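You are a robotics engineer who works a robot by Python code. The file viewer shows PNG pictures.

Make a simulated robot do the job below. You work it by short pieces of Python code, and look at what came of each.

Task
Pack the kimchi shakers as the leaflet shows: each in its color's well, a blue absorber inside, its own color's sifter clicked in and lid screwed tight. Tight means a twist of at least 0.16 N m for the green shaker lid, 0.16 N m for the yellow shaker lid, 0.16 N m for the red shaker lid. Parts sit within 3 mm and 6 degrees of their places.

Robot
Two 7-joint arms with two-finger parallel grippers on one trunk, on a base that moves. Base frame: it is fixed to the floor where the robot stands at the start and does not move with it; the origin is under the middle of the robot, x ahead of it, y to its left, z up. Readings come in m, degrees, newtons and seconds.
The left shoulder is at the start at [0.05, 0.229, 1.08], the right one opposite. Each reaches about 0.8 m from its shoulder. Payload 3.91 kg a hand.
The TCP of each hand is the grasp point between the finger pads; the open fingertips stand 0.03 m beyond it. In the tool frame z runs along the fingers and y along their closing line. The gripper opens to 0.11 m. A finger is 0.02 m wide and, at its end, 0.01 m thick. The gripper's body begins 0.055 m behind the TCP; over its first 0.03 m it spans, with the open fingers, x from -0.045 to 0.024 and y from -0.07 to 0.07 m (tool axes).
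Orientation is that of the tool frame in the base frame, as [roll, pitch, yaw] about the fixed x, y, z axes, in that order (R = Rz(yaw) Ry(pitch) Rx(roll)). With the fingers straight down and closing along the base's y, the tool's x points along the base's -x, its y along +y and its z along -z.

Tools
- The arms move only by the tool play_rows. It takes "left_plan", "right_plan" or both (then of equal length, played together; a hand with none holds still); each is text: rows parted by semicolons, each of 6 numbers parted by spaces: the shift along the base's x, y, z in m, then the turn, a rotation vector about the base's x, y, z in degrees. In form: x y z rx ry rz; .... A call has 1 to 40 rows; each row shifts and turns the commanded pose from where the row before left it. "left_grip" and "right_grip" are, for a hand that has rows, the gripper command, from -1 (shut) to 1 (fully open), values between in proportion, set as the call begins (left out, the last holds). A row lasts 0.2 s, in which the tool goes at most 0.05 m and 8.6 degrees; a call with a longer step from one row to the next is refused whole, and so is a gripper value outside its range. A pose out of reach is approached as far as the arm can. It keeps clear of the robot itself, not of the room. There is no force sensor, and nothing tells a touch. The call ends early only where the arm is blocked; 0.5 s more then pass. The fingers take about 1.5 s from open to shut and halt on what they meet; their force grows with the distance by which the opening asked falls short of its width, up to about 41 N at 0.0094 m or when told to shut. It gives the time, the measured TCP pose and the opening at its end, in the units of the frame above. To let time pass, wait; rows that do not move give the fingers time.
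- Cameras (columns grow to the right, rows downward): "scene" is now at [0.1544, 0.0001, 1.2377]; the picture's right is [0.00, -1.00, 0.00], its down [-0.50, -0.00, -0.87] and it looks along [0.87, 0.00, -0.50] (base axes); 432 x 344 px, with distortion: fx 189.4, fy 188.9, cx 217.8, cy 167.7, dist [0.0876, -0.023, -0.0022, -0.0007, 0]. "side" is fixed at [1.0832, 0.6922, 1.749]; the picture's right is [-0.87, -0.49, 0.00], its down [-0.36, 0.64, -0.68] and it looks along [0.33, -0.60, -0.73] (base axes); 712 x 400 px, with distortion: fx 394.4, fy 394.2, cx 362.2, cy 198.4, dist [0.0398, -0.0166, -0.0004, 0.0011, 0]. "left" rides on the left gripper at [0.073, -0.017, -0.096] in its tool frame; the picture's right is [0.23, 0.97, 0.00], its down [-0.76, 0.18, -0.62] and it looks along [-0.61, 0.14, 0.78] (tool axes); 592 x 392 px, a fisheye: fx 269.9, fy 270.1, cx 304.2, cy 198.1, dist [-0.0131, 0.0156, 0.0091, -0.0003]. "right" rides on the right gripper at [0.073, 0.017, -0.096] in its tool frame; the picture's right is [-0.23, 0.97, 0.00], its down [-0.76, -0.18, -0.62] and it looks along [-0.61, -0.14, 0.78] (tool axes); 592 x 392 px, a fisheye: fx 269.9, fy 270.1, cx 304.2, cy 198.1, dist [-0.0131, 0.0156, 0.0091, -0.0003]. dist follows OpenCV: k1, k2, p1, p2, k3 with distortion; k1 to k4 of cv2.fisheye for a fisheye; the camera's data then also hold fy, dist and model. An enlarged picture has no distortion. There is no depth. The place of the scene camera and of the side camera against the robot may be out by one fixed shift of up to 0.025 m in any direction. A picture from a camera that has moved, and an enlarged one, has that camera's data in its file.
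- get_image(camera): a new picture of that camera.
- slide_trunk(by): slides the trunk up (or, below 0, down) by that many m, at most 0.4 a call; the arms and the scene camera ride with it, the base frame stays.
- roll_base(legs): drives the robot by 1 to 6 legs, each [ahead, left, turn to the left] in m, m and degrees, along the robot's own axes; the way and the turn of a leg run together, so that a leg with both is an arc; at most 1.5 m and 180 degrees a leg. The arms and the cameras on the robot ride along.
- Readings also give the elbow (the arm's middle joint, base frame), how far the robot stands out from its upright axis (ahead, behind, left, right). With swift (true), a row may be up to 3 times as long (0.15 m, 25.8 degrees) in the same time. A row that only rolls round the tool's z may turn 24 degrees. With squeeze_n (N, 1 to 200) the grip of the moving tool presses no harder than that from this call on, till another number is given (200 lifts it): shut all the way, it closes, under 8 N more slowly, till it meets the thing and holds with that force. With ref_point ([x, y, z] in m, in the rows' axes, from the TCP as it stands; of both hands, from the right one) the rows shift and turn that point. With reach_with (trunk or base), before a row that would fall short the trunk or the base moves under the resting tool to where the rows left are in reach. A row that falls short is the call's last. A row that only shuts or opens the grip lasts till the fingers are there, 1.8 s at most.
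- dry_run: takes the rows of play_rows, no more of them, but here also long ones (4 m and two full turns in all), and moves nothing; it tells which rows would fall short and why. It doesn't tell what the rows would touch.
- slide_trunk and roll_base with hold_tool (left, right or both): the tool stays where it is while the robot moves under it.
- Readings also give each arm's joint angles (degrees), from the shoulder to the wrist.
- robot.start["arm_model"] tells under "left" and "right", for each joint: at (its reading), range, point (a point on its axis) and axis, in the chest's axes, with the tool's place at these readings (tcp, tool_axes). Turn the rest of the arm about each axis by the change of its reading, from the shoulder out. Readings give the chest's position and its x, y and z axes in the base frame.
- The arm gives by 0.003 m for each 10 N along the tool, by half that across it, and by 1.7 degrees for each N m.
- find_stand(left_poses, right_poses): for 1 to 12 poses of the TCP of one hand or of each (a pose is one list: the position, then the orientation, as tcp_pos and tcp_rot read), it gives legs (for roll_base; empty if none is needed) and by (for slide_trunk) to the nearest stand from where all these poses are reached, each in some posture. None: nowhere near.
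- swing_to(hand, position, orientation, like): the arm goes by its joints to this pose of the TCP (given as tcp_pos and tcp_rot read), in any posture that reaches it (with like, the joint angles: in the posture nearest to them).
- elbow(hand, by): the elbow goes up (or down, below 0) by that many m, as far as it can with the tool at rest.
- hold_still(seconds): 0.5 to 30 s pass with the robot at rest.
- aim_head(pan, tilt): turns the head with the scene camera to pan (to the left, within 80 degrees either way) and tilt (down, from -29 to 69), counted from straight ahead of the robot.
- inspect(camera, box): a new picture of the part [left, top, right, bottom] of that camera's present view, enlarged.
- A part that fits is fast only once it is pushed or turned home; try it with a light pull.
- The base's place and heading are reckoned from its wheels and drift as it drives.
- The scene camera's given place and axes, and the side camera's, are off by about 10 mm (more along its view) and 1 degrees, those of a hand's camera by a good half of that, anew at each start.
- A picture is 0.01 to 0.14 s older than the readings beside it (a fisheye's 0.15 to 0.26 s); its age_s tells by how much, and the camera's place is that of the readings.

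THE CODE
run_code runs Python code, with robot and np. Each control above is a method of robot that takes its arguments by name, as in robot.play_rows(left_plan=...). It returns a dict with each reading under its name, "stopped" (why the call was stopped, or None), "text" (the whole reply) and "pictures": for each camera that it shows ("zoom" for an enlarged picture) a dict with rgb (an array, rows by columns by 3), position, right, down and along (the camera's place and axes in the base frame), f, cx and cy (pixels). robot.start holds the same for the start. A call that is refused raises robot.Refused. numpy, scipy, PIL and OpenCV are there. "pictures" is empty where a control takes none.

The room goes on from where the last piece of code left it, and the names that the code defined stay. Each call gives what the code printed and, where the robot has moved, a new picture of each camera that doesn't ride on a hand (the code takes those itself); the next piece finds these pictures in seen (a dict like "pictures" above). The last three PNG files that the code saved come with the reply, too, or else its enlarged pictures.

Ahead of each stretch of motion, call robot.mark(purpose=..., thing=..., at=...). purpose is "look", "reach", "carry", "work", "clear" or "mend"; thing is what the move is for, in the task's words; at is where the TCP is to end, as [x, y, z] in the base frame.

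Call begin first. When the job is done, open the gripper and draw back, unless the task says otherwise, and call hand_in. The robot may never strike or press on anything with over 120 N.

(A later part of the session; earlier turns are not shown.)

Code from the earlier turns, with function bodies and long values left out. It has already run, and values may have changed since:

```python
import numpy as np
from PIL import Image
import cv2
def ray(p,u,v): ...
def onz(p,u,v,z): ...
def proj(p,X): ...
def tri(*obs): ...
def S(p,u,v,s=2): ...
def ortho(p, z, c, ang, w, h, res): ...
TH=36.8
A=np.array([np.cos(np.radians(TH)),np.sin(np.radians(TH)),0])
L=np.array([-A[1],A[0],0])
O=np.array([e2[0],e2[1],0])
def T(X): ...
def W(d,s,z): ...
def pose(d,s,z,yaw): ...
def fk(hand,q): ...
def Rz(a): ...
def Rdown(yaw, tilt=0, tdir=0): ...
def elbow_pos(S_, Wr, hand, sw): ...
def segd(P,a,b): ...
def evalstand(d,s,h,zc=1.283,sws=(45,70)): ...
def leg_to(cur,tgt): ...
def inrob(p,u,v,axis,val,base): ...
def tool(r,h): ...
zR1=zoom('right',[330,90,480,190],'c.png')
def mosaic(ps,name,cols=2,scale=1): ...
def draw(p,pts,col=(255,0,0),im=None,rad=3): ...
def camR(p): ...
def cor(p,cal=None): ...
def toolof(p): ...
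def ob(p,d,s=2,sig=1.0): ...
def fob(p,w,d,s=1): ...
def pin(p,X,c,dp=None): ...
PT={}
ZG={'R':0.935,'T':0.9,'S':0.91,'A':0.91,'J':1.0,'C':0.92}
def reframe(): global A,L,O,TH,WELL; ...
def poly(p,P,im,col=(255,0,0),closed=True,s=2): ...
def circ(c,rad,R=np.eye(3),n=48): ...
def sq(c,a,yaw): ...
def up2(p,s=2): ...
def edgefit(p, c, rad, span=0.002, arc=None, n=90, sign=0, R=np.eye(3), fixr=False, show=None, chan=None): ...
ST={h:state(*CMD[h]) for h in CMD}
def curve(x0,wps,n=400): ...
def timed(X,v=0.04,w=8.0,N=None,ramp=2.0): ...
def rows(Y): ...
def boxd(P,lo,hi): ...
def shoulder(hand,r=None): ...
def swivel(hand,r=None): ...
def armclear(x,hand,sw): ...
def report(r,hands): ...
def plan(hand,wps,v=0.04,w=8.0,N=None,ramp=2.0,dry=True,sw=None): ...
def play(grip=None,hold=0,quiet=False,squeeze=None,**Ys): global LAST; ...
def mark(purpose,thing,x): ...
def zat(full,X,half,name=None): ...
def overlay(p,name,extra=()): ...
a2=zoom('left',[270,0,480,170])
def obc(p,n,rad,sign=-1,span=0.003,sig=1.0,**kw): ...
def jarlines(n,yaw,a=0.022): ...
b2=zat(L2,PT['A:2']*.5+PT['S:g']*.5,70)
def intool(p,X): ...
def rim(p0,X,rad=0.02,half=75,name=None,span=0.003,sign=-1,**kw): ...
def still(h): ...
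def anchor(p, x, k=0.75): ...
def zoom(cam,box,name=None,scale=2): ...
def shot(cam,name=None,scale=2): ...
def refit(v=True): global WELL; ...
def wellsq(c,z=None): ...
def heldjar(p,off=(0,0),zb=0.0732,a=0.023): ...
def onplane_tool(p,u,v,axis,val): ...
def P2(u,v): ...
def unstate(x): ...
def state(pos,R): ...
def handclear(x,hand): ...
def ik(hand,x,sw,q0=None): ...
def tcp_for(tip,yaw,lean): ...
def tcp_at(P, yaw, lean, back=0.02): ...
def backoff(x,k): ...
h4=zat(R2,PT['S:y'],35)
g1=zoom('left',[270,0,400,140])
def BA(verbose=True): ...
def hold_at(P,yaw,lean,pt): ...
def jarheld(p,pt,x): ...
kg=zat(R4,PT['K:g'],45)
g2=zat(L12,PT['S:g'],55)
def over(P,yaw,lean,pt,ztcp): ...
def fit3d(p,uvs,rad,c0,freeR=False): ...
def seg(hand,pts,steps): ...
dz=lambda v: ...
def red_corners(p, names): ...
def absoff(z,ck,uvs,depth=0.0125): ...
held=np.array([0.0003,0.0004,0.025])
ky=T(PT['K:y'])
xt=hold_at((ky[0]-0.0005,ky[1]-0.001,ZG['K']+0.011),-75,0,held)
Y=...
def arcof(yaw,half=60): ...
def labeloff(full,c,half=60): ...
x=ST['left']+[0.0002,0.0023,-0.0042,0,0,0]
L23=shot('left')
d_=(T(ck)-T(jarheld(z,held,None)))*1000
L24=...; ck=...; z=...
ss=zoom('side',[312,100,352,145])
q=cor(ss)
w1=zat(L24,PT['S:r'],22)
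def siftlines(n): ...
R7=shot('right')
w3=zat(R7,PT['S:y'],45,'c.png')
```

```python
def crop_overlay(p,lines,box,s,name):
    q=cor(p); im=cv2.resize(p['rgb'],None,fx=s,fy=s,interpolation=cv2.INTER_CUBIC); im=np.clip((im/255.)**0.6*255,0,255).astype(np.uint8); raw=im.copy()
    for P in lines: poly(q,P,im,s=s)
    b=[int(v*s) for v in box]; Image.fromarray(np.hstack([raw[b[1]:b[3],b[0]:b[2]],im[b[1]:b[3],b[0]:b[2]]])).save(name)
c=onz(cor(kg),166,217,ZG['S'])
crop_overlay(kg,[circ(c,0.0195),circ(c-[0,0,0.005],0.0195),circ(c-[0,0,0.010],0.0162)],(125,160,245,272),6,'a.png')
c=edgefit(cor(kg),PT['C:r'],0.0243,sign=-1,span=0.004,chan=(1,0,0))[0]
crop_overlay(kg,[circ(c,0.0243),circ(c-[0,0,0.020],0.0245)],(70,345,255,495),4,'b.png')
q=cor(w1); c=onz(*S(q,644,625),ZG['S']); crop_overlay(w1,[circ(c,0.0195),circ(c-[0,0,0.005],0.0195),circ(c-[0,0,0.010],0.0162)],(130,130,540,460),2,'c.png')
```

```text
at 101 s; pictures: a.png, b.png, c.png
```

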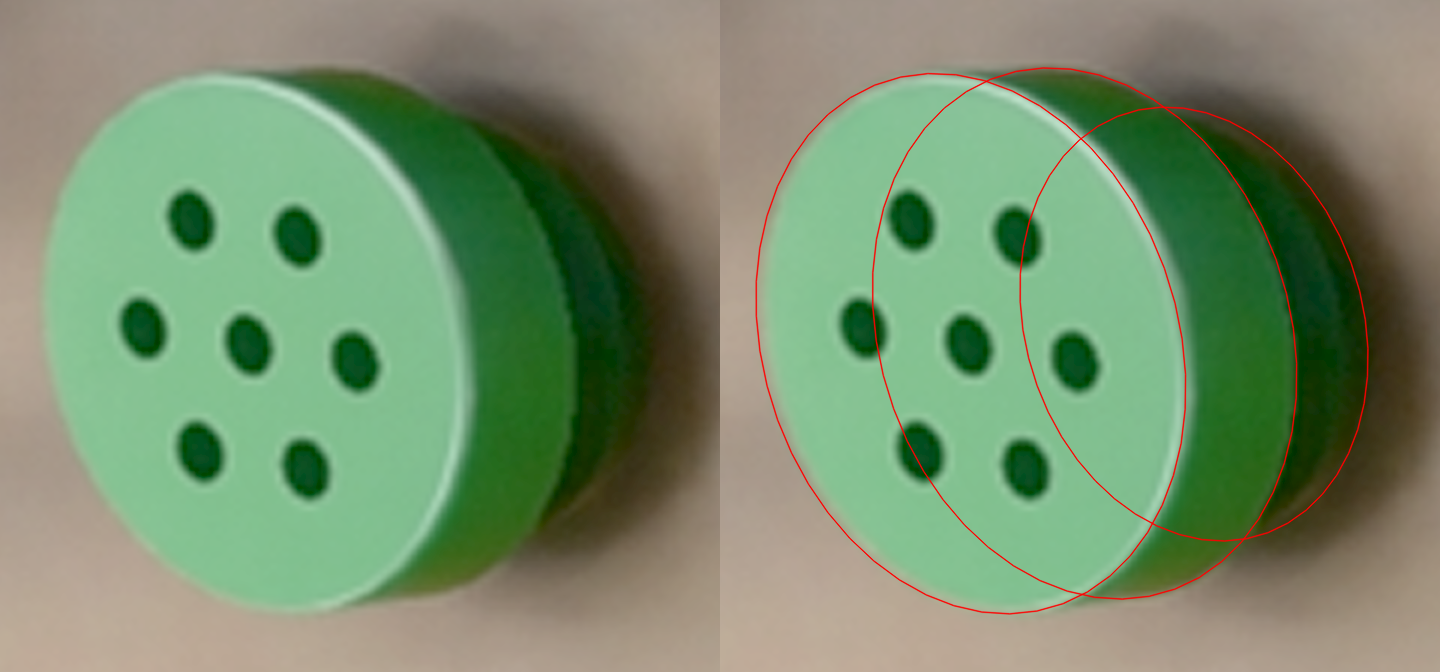

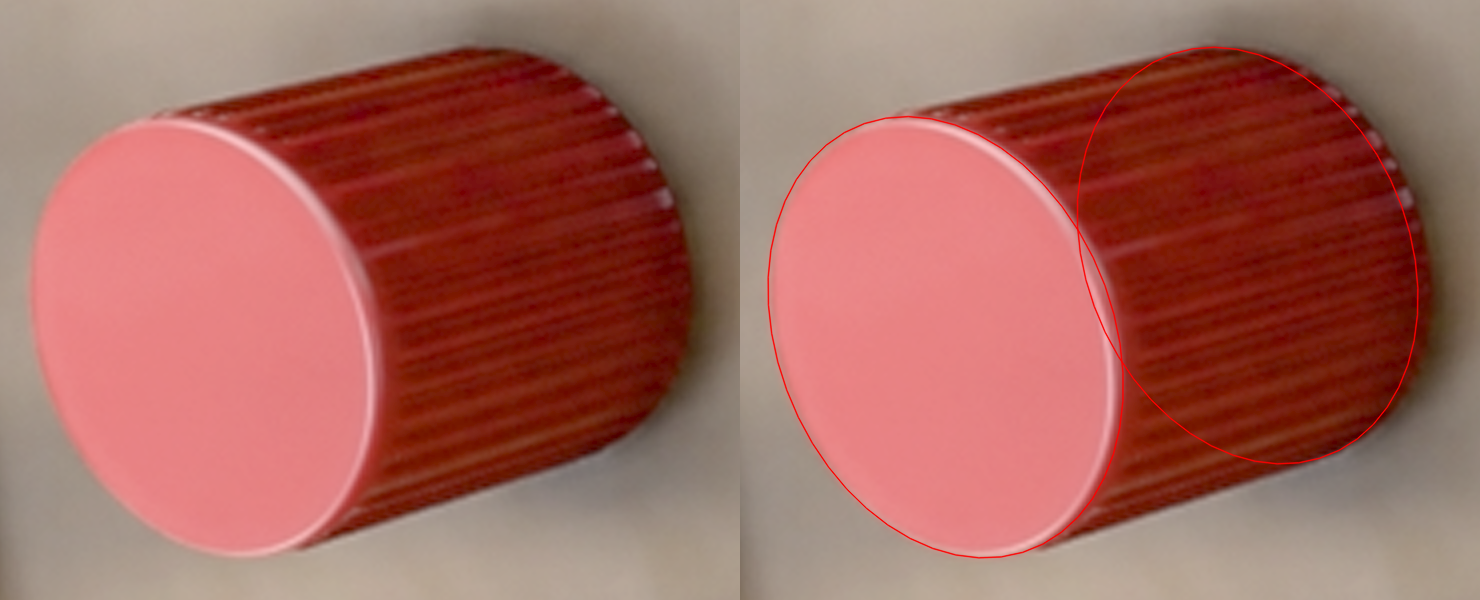

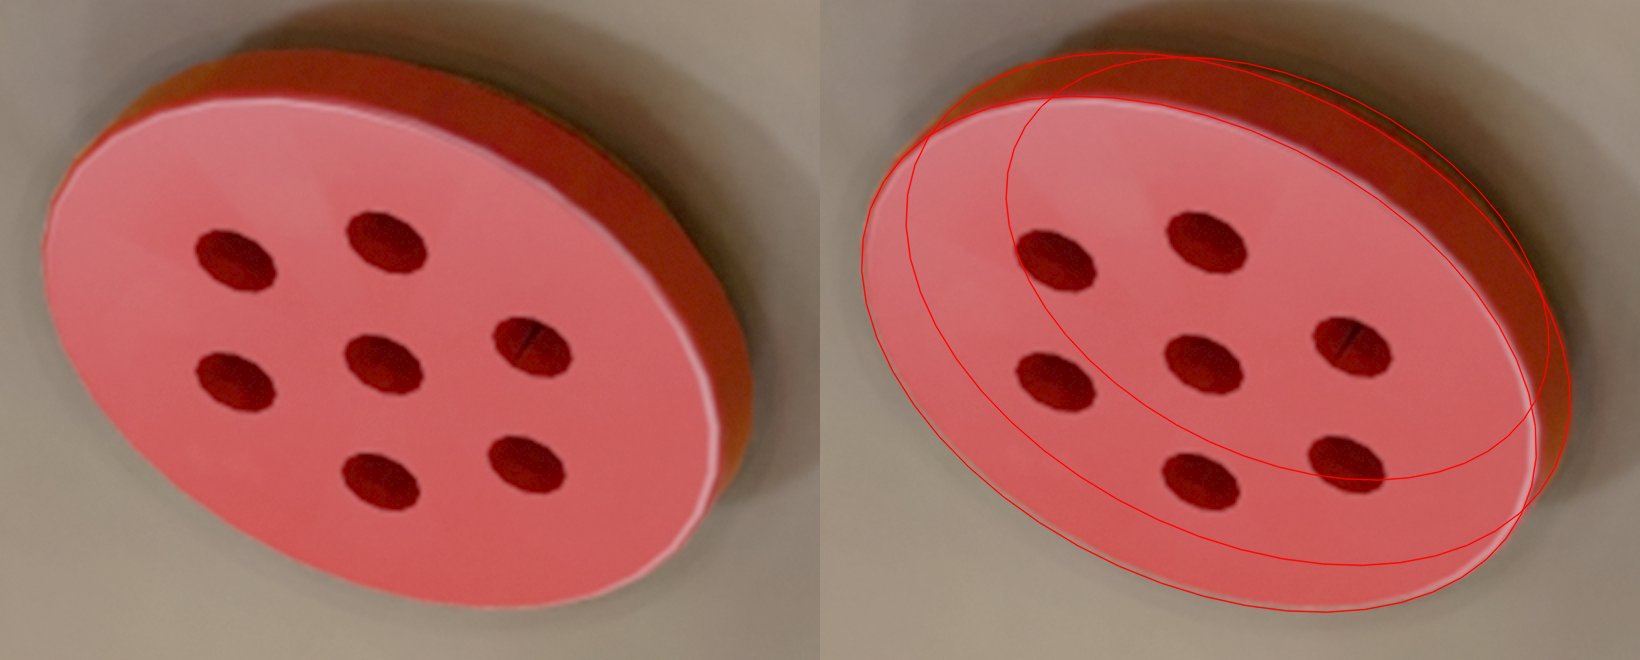

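```python
def leafview(p,s0,s1,t0,t1,res=0.0001):
    a0=np.array([0.067,0.86]); a1=np.array([0.2117,1.1219]); u=(a1-a0)/np.linalg.norm(a1-a0)
    ss_,tt=np.meshgrid(np.arange(s1,s0,-res),np.arange(t1,t0,-res)); P=O+(a0[0]+tt*u[0])[...,None]*A+ss_[...,None]*L+(a0[1]+tt*u[1])[...,None]*np.array([0,0,1.])
    uv=proj(cor(p),P.reshape(-1,3)).reshape(*ss_.shape,2).astype(np.float32); return cv2.remap(p['rgb'],uv[...,0],uv[...,1],cv2.INTER_CUBIC)
Image.fromarray(leafview(zR1,0.225,0.345,0.14,0.27,0.00011)).save('a.png')
for n,p in (('S:g',g2),('S:y',w3),('S:r',w1)):
    q=cor(p); c=edgefit(q,PT[n],0.0194,sign=-1,span=0.003,chan=(1,1,0))[0]; t=np.arange(0,360,1.); P=c+0.0097*np.stack([np.cos(np.radians(t+TH)),np.sin(np.radians(t+TH)),0*t],1)
    uv=proj(q,P).astype(np.float32); I=cv2.remap(p['rgb'].astype(np.float32).sum(2),uv[None,:,0],uv[None,:,1],cv2.INTER_LINEAR)[0]
    print(n,'hole heading mod 60:',np.degrees(np.angle(np.sum(-I*np.exp(6j*np.radians(t)))))/6)
```

```text
S:g hole heading mod 60: 12.94857070983082
S:y hole heading mod 60: 25.3689758544197
S:r hole heading mod 60: -24.350308862171588
at 101 s; pictures: a.png
```

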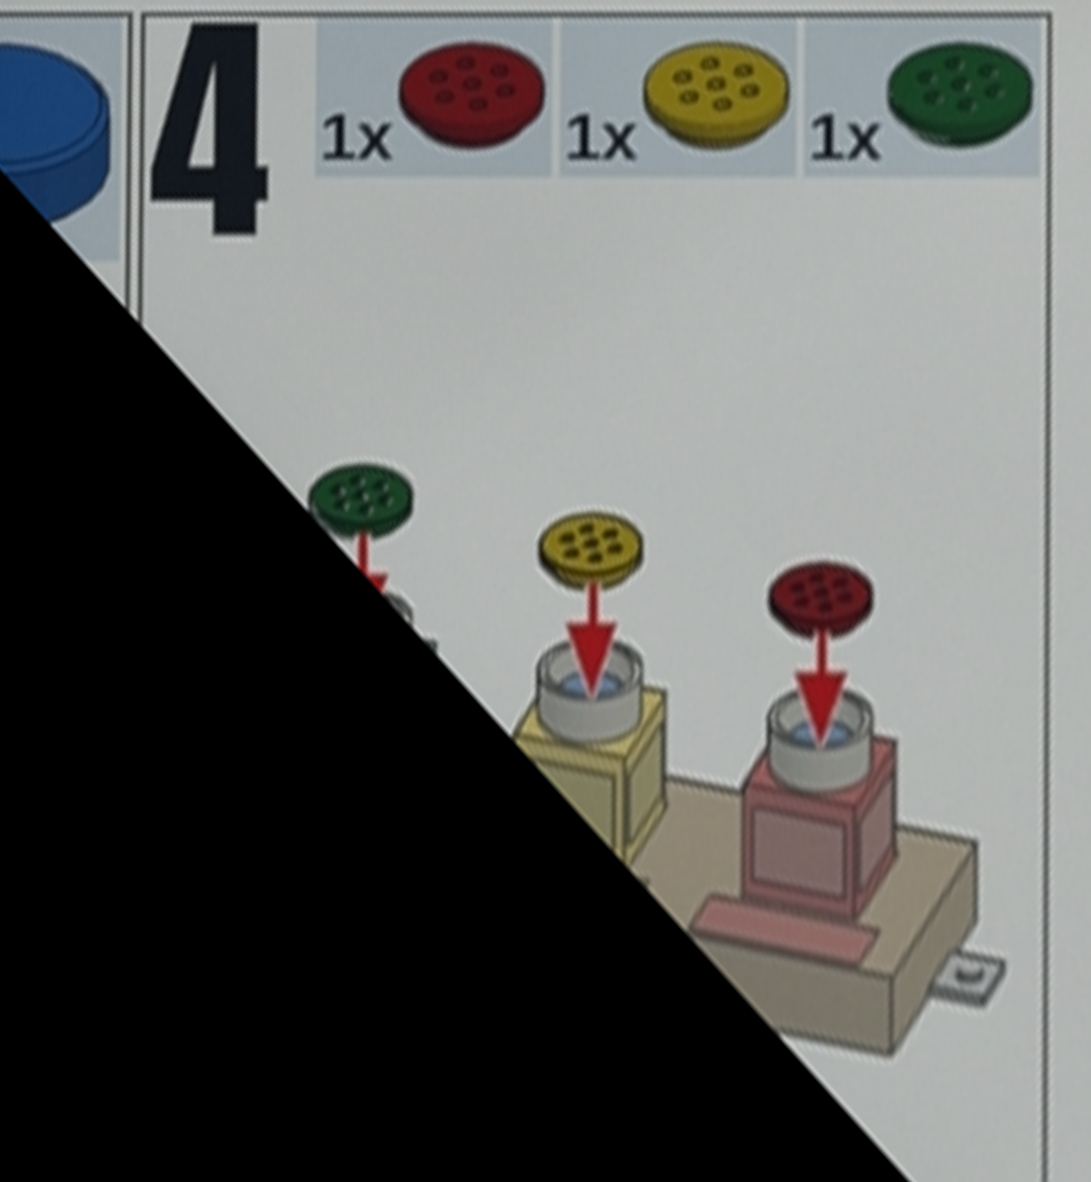

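```python
def holes(p,c0,R=np.eye(3),rh=0.00975,show=None):
    q=cor(p); c=np.array(c0,float); img=p['rgb'].astype(np.float32).sum(2)
    # coarse search for centre and heading
    best=None; t6=np.radians(np.arange(6)*60); ring=circ([0,0,0],0.0012,n=6); ring2=circ([0,0,0],0.0035,n=6)
    g=np.arange(-0.005,0.0051,0.0005); G=np.array([(a,b,0) for a in g for b in g])
    for h in range(0,60,4):
        H=np.vstack([[0,0,0],np.stack([rh*np.cos(t6+np.radians(h)),rh*np.sin(t6+np.radians(h)),0*t6],1)]); sc=0
        for rr,sg in ((ring,-1),(ring2,1)):
            P=c+(G[:,None,None,:]+H[None,:,None,:]+rr[None,None])@R.T; uv=proj(q,P.reshape(-1,3)).reshape(len(G),-1,2).astype(np.float32)
            sc=sc+sg*cv2.remap(img,uv[...,0],uv[...,1],cv2.INTER_LINEAR).mean(1)
        k=sc.argmax()
        if best is None or sc[k]>best[0]: best=(sc[k],G[k],H)
    C=np.array([edgefit(q,c+R@(best[1]+h),0.00225,span=0.0009,sign=1,n=36,R=R,show=show)[0] for h in best[2]])
    cen=C.mean(0); D=(C[1:]-cen)@R; rad=np.linalg.norm(D,axis=1); hd=np.degrees(np.angle(np.sum(np.exp(6j*np.arctan2(D[:,1],D[:,0])))))/6
    return cen,rad.mean(),(hd-TH)%60,rad
for n,p in (('S:g',g1),('S:g',g2),('S:g',b2),('S:g',a2),('S:y',h4),('S:y',w3),('S:r',w1)):
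    cen,rh,hd,rad=holes(p,PT[n]); print(n,p['cam'],T(cen),'%.3f'%(rh*1000),'%.1f'%hd,np.round(rad*1000,2),'height %.3f'%(cor(p)['position'][2]-cen[2]))
```

```text
S:g left [0.4172 0.5974 0.8674] 9.828 12.9 [9.83 9.84 9.83 9.82 9.84 9.81] height 0.201
S:g left [0.4186 0.5957 0.8674] 9.854 13.0 [9.85 9.86 9.85 9.85 9.87 9.84] height 0.121
S:g left [0.4186 0.5953 0.8674] 9.864 13.0 [9.88 9.87 9.88 9.86 9.84 9.86] height 0.225
S:g left [0.4189 0.5966 0.8674] 9.788 12.8 [9.83 9.79 9.77 9.77 9.82 9.75] height 0.321
S:y right [0.0847 0.0748 0.8674] 9.741 24.9 [9.74 9.74 9.74 9.74 9.74 9.75] height 0.248
S:y right [0.083  0.0718 0.8674] 9.851 25.1 [9.84 9.85 9.86 9.85 9.85 9.86] height 0.193
S:r left [0.2571 0.0868 0.8674] 9.778 35.6 [9.8  9.78 9.76 9.79 9.78 9.75] height 0.227
at 101 s; pictures: none, as the robot has not moved
```

```python
ZG['S']=0.8687
for k in 'gyr': PT['S:'+k][2]=0.8687
def sifter(full,X,half=50,name=None):
    p=zat(full,X,half); im=up2(p); cen,rh,hd,rad=holes(p,X,show=im); o=cor(p)['position']; c=o+(cen-o)*0.00975/rh
    if name: Image.fromarray(im).save(name)
    print('sifter top',T(c),'heading %.1f'%hd,'spread %.2f'%(rad.std()*1000),'in tool',np.round(intool(p,c)*1000,1)); return c,hd,p
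R7=shot('right'); cy,hy,_=sifter(R7,PT['S:y']); a=T(cy); sg=T(PT['S:g']); x=ST['left']
YL=plan('left',[x+dz(0.04),(x[0]+0.005,x[1]+0.04,1.05,-80),(sg[0],sg[1]-0.04,1.05,-118),(sg[0],sg[1],0.96,-125)],v=0.042,sw=90)
YR=plan('right',[(a[0],a[1],0.93,-90),(a[0],a[1],a[2]+0.0262,-90)],N=len(YL)-1,sw=80)
print([armclear(np.array([sg[0],sg[1],0.8945,-125,0,0]),'left',s) for s in (60,70,80,90,100)])
mark('reach','yellow sifter',YR[-1])
r=play(left=YL,right=YR,grip={'left':0.052,'right':0.052},hold=2)
R8=shot('right'); cy,hy,_=sifter(R8,cy,half=70,name='a.png')
L25=shot('left','c.png'); cg,hg,_=sifter(L25,PT['S:g'],name='b.png')
```

```text
sifter top [0.0831 0.0725 0.8694] heading 25.1 spread 0.01 in tool [ -0.4  -1.4 100.4]
plan left 13 rows; hand-leaflet 0.085 arm axis-leaflet 0.112 every row is in reach
plan right 13 rows; hand-leaflet 0.042 arm axis-leaflet 0.175 every row is in reach
[np.float64(0.11749519212137238), np.float64(0.10733974306894296), np.float64(0.09697252351476508), np.float64(0.0868314419126852), np.float64(0.07753885226527195)]
left t 104.2 at [   0.4227    0.5931    0.9603 -125.0391    0.1       0.2   ] err [ 4.2 -2.9  0.3] [-0.04  0.1   0.2 ] w 0.0518 
   q [75.0, 62.4, -92.8, 84.3, 84.7, -73.5, -81.9] swivel 82 elbow [0.2   0.777 1.238] axis-leaflet 0.125 chest z 1.2813 stopped: None
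right t 104.2 at [  0.0825   0.0715   0.8971 -90.0391  -0.2     -0.2   ] err [-0.6 -1.   1.5] [-0.04 -0.2  -0.2 ] w 0.0524 
   q [81.2, 49.3, -120.0, 117.9, -114.8, 61.3, -33.6] swivel 74 elbow [-0.078 -0.133  1.239] axis-leaflet 0.178 chest z 1.2813 stopped: None
sifter top [0.0833 0.072  0.8686] heading 25.1 spread 0.01 in tool [-0.3  0.1 27.1]
sifter top [0.4161 0.598  0.8691] heading 13.0 spread 0.01 in tool [ 0.6 -4.  90.6]
at 104 s; pictures: scene, side, a.png, c.png, b.png
```

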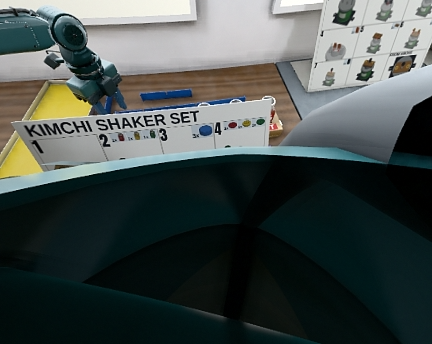

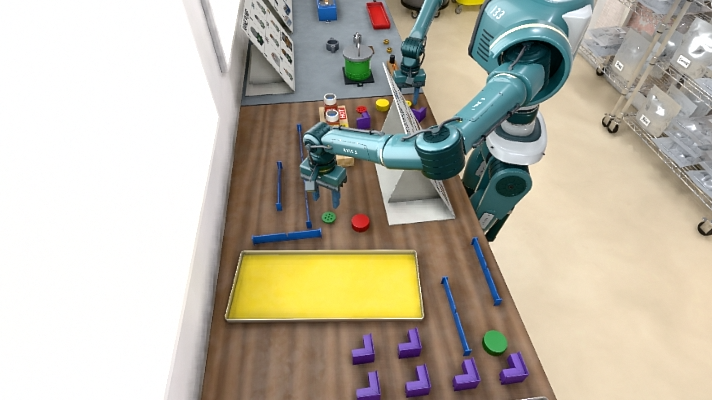

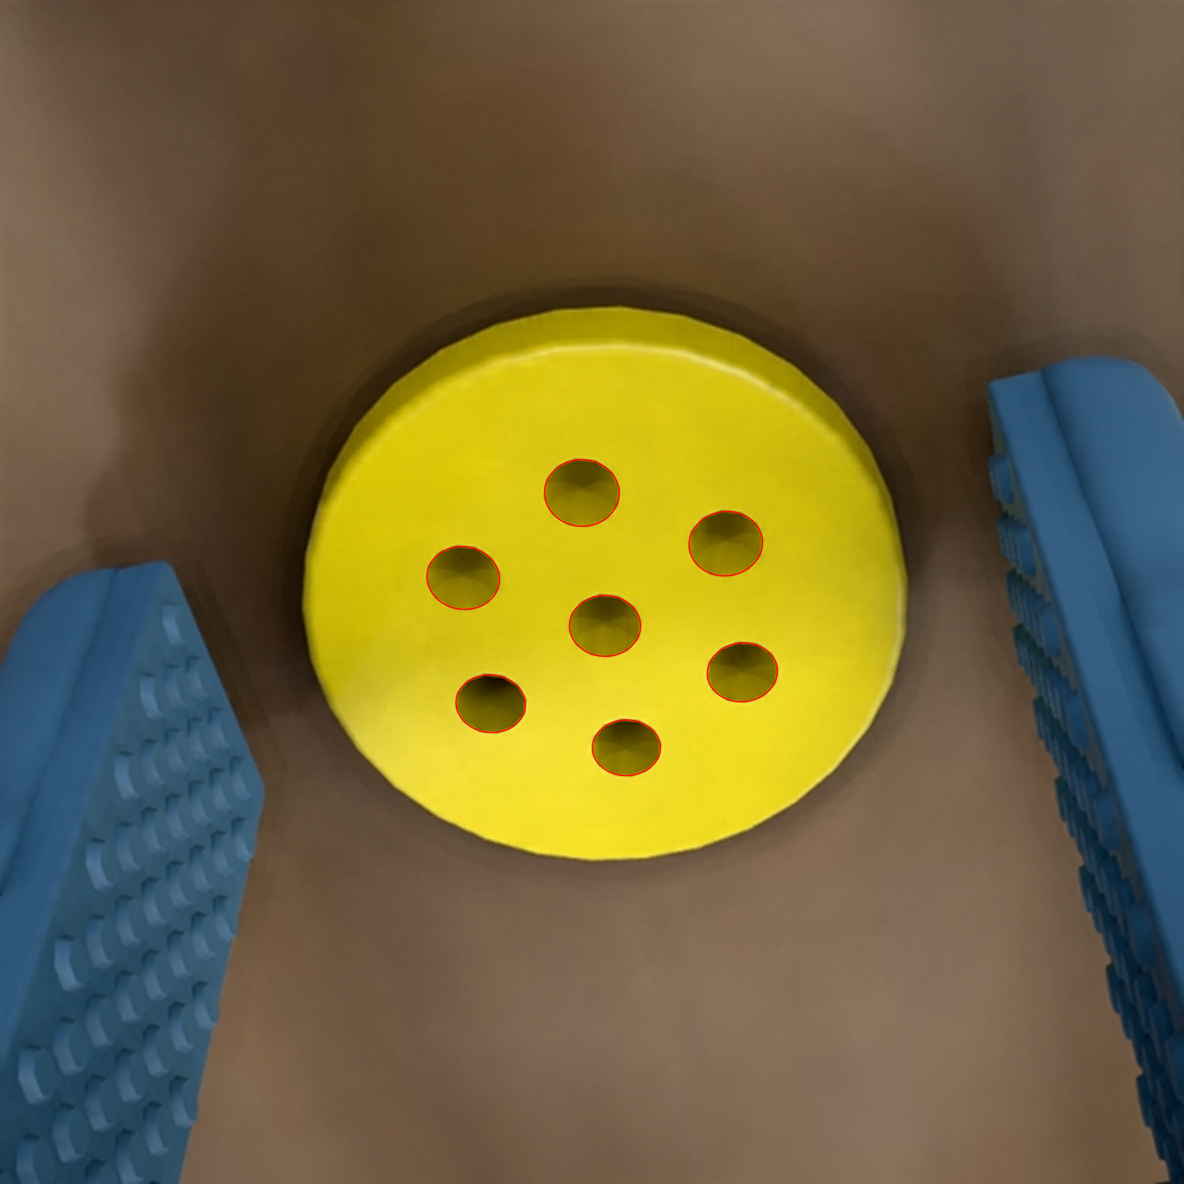

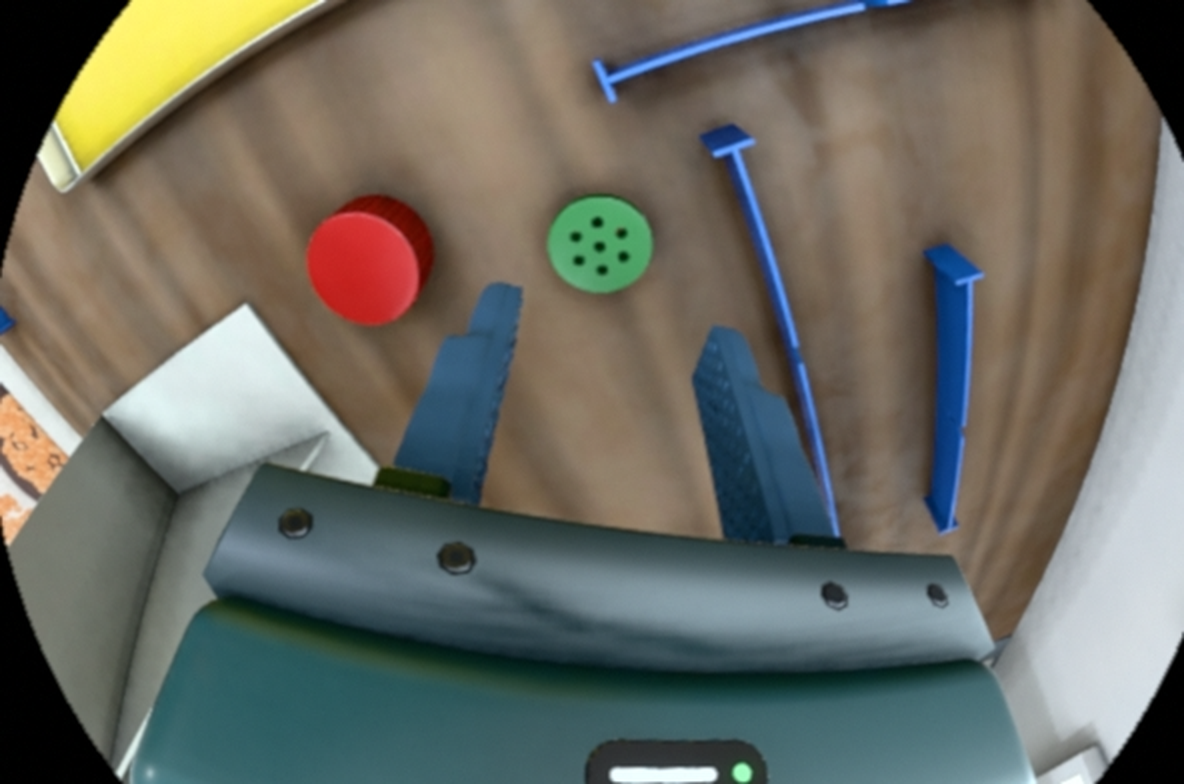

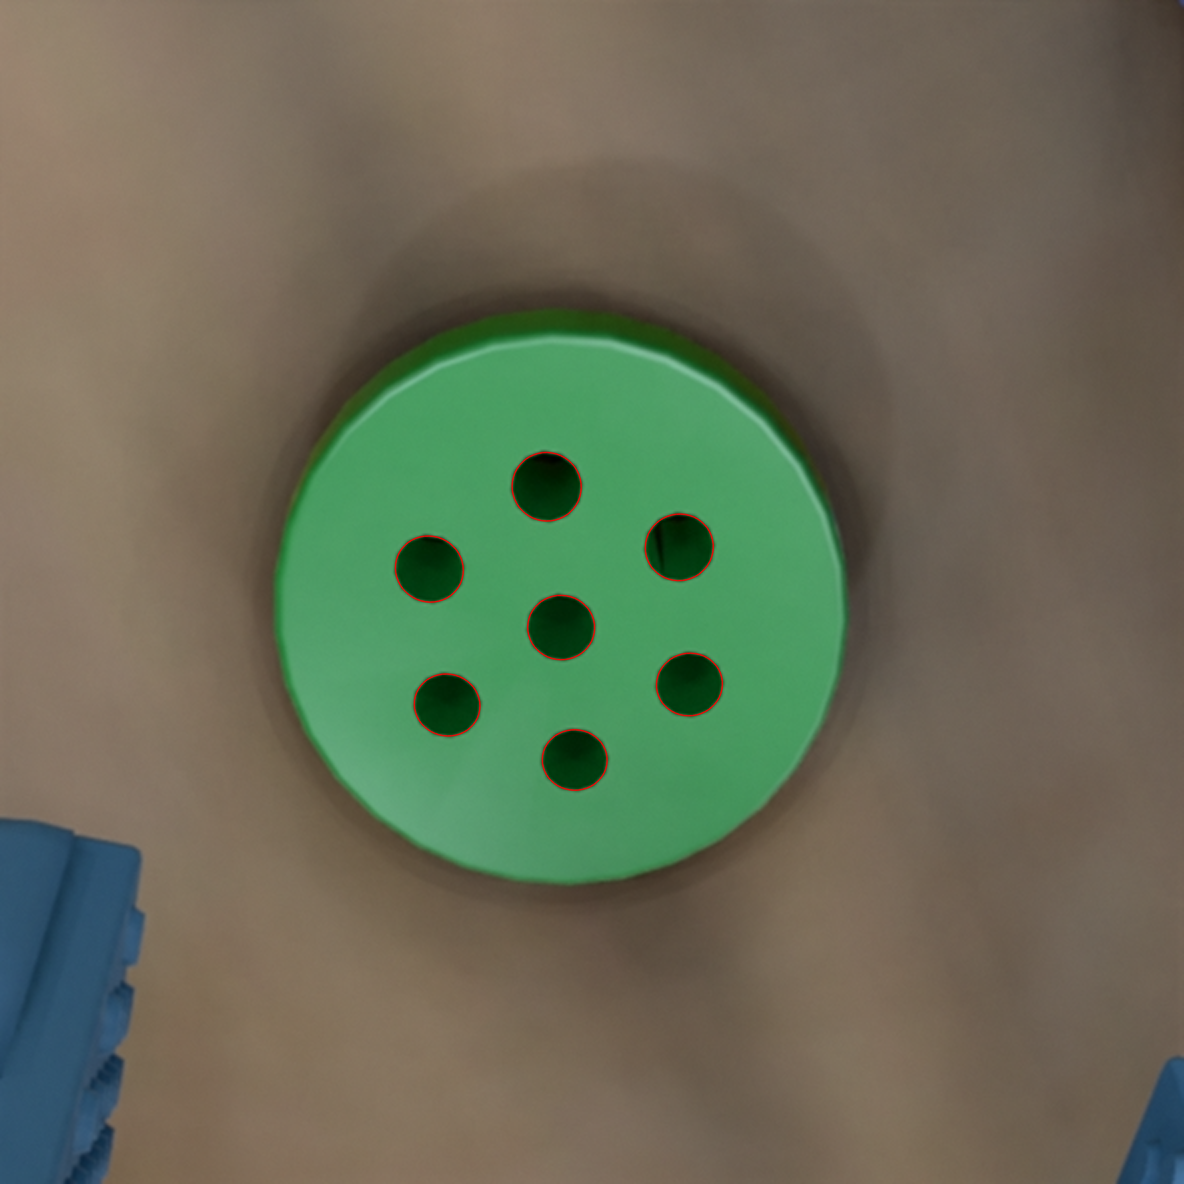

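```python
a=T(cg)
YL=plan('left',[(a[0],a[1],0.93,-125),(a[0],a[1],a[2]+0.0258,-125)],N=6,sw=82)
YR=seg('right',[ST['right']+dz(-0.0013)],[1])
r=play(left=YL,right=YR,grip={'right':0},squeeze=35,hold=2)
R8=shot('right'); cy,hy,zy=sifter(R8,cy,half=70,name='a.png')
L26=shot('left'); cg,hg,zg=sifter(L26,cg,half=70,name='b.png')
```

```text
plan left 6 rows; hand-leaflet 0.140 arm axis-leaflet 0.096 every row is in reach
left t 105.9 at [   0.4167    0.5974    0.8953 -125.0391    0.1       0.2   ] err [ 0.5 -0.6  0.4] [-0.04  0.1   0.2 ] w 0.0518 
   q [67.6, 59.4, -93.7, 78.9, 82.9, -65.5, -83.3] swivel 78 elbow [0.204 0.763 1.211] axis-leaflet 0.100 chest z 1.2813 stopped: None
right t 105.9 at [  0.0838   0.0715   0.8951 -90.0391  -0.2     -0.2   ] err [ 0.7 -1.   0.8] [-0.04 -0.2  -0.2 ] w 0.0378 
   q [81.0, 49.3, -120.0, 117.8, -114.9, 61.1, -33.6] swivel 72 elbow [-0.074 -0.133  1.24 ] axis-leaflet 0.177 chest z 1.2813 stopped: None
sifter top [0.083  0.0723 0.8683] heading 25.0 spread 0.01 in tool [-0.2 -0.2 26.1]
sifter top [0.4178 0.5957 0.8691] heading 12.9 spread 0.02 in tool [-0.6  2.7 26. ]
at 106 s; pictures: scene, side, a.png, b.png
```

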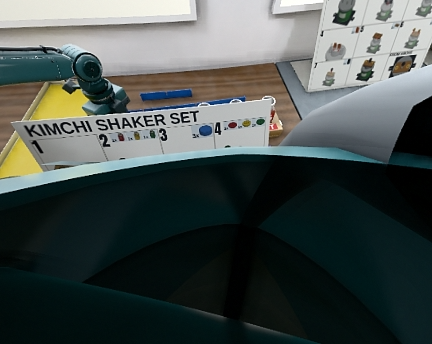

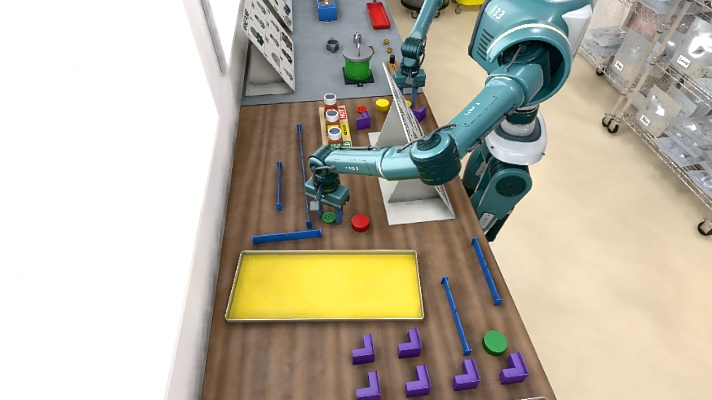

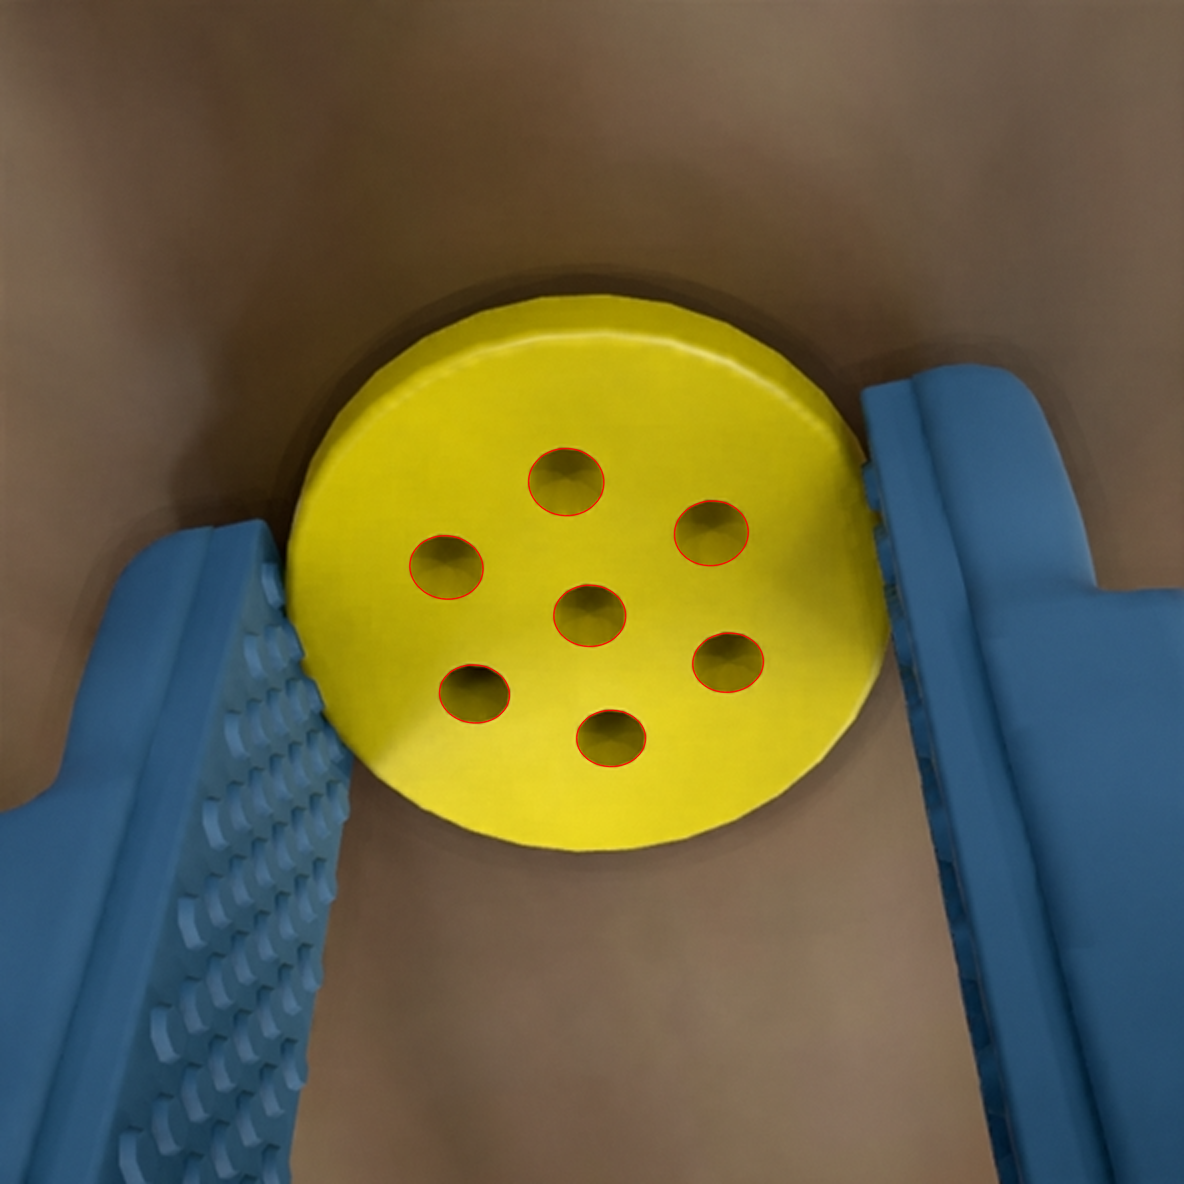

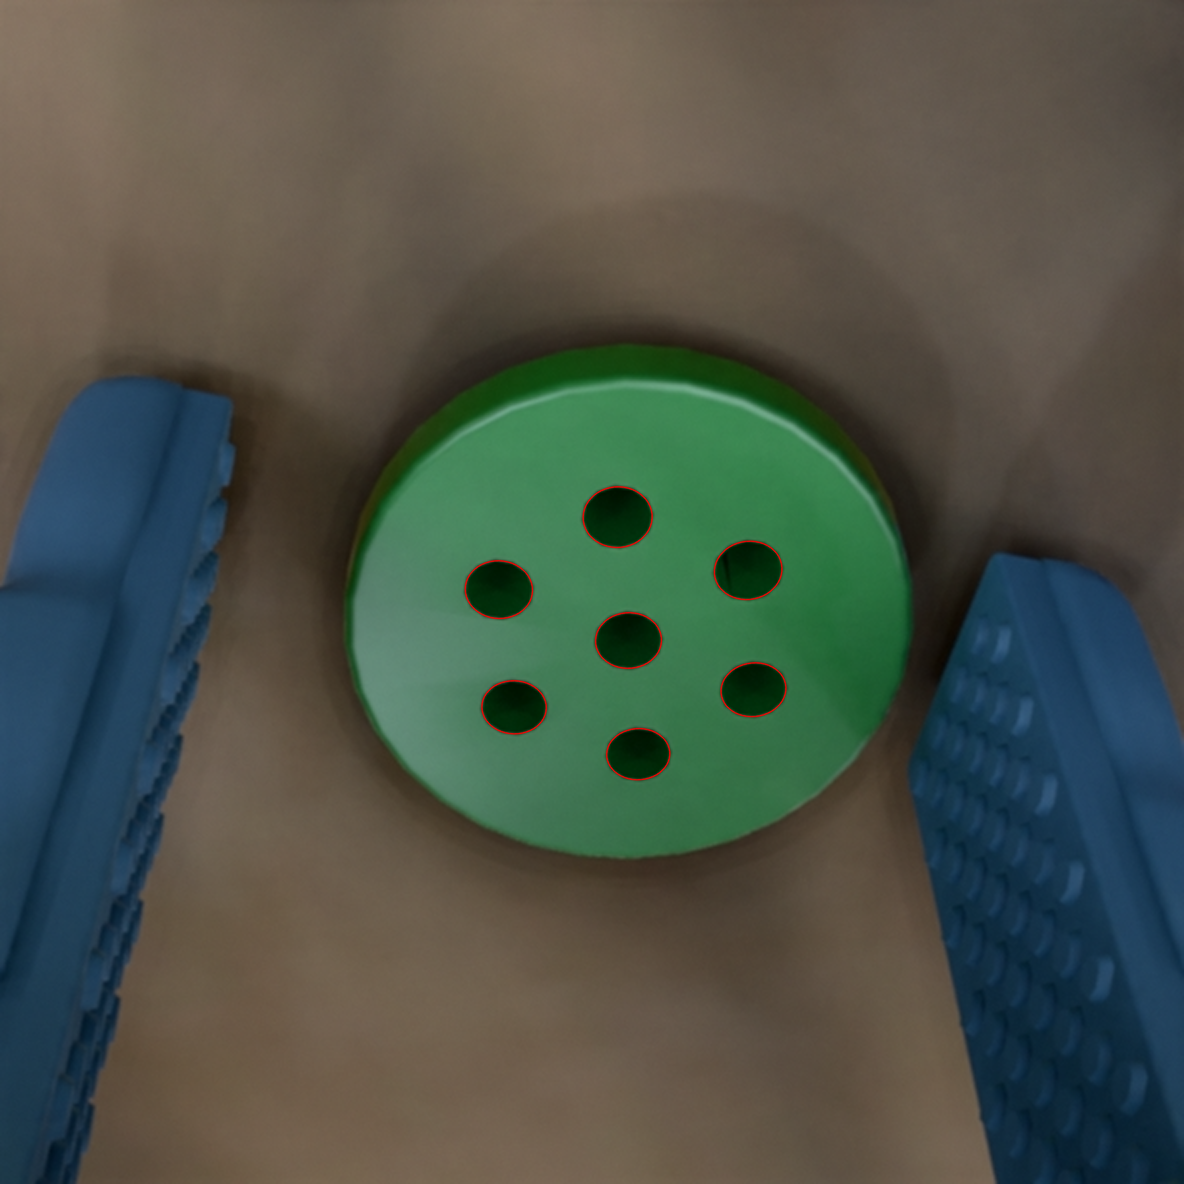

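```python
hy_tool=intool(zy,cy); x=ST['right']; ky=T(PT['K:y'])
xt=hold_at((ky[0],ky[1],ZG['K']+0.0135),-85,0,hy_tool)
YR=plan('right',[x+[0,-0.003,0.07,0,0,0],(0.13,0.05,1.03,-89),(0.36,0.06,1.045,-86),xt+[0,-0.015,0.045,0,0,0],xt],v=0.042,sw=85)
print([(round(y[0],3),round(y[1],3),round(y[2],3),round(handclear(y,'right'),3)) for y in YR])
def toolshift(hand,v):
    p_,R_=unstate(ST[hand]); w=R_@np.array(v); return ST[hand]+np.array([w@A,w@L,w[2],0,0,0])
YL=seg('left',[toolshift('left',(-0.0003,0.0022,0))],[1])
mark('carry','yellow sifter',xt-dz(0.0085))
r=play(left=YL,right=YR,grip={'left':0},squeeze=35,hold=4)
L26=shot('left'); cg,hg,zg=sifter(L26,cg,half=70); hg_tool=intool(zg,cg)
R9=shot('right','a.png'); c,hd,z=sifter(R9,jarheld(R9,hy_tool,None),half=75,name='b.png')
s2=zoom('side',[312,95,352,130],'c.png')
```

```text
plan right 16 rows; hand-leaflet 0.042 arm axis-leaflet 0.109 every row is in reach
[(np.float64(0.083), np.float64(0.073), np.float64(0.894), np.float64(0.042)), (np.float64(0.083), np.float64(0.072), np.float64(0.904), np.float64(0.043)), (np.float64(0.085), np.float64(0.07), np.float64(0.933), np.float64(0.049)), (np.float64(0.094), np.float64(0.066), np.float64(0.971), np.float64(0.058)), (np.float64(0.112), np.float64(0.058), np.float64(1.004), np.float64(0.065)), (np.float64(0.147), np.float64(0.054), np.float64(1.022), np.float64(0.061)), (np.float64(0.184), np.float64(0.053), np.float64(1.031), np.float64(0.06)), (np.float64(0.223), np.float64(0.054), np.float64(1.036), np.float64(0.061)), (np.float64(0.262), np.float64(0.056), np.float64(1.039), np.float64(0.069)), (np.float64(0.3), np.float64(0.064), np.float64(1.041), np.float64(0.09)), (np.float64(0.335), np.float64(0.08), np.float64(1.044), np.float64(0.114)), (np.float64(0.36), np.float64(0.11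), np.float64(1.046), np.float64(0.113)), (np.float64(0.368), np.float64(0.148), np.float64(1.047), np.float64(0.095)), (np.float64(0.372), np.float64(0.187), np.float64(1.044), np.float64(0.085)), (np.float64(0.374), np.float64(0.221), np.float64(1.029), np.float64(0.087)), (np.float64(0.375), np.float64(0.235), np.float64(1.011), np.float64(0.088)), (np.float64(0.375), np.float64(0.237), np.float64(1.004), np.float64(0.088))]
left t 110.0 at [   0.4189    0.596     0.895  -124.9391   -0.        0.2   ] err [ 1.1 -0.4  0.1] [ 0.06 -0.    0.2 ] w 0.0375 
   q [69.0, 58.7, -96.0, 78.1, 83.9, -64.6, -83.3] swivel 78 elbow [0.204 0.76  1.215] axis-leaflet 0.099 chest z 1.2822 stopped: None
right t 110.0 at [  0.3746   0.2387   1.0036 -84.8391   0.3     -0.1   ] err [-0.7  1.2 -0.8] [ 0.16  0.3  -0.1 ] w 0.0378 
   q [85.1, -9.5, -102.9, 40.8, -84.2, 78.5, -65.2] swivel 80 elbow [0.112 0.113 1.252] axis-leaflet 0.111 chest z 1.2822 stopped: None
sifter top [0.4171 0.5954 0.8693] heading 12.8 spread 0.02 in tool [-1.   0.1 25.2]
sifter top [0.3751 0.2379 0.9783] heading 30.0 spread 0.02 in tool [-0.1 -0.2 25.9]
at 110 s; pictures: scene, side, a.png, b.png, c.png
```

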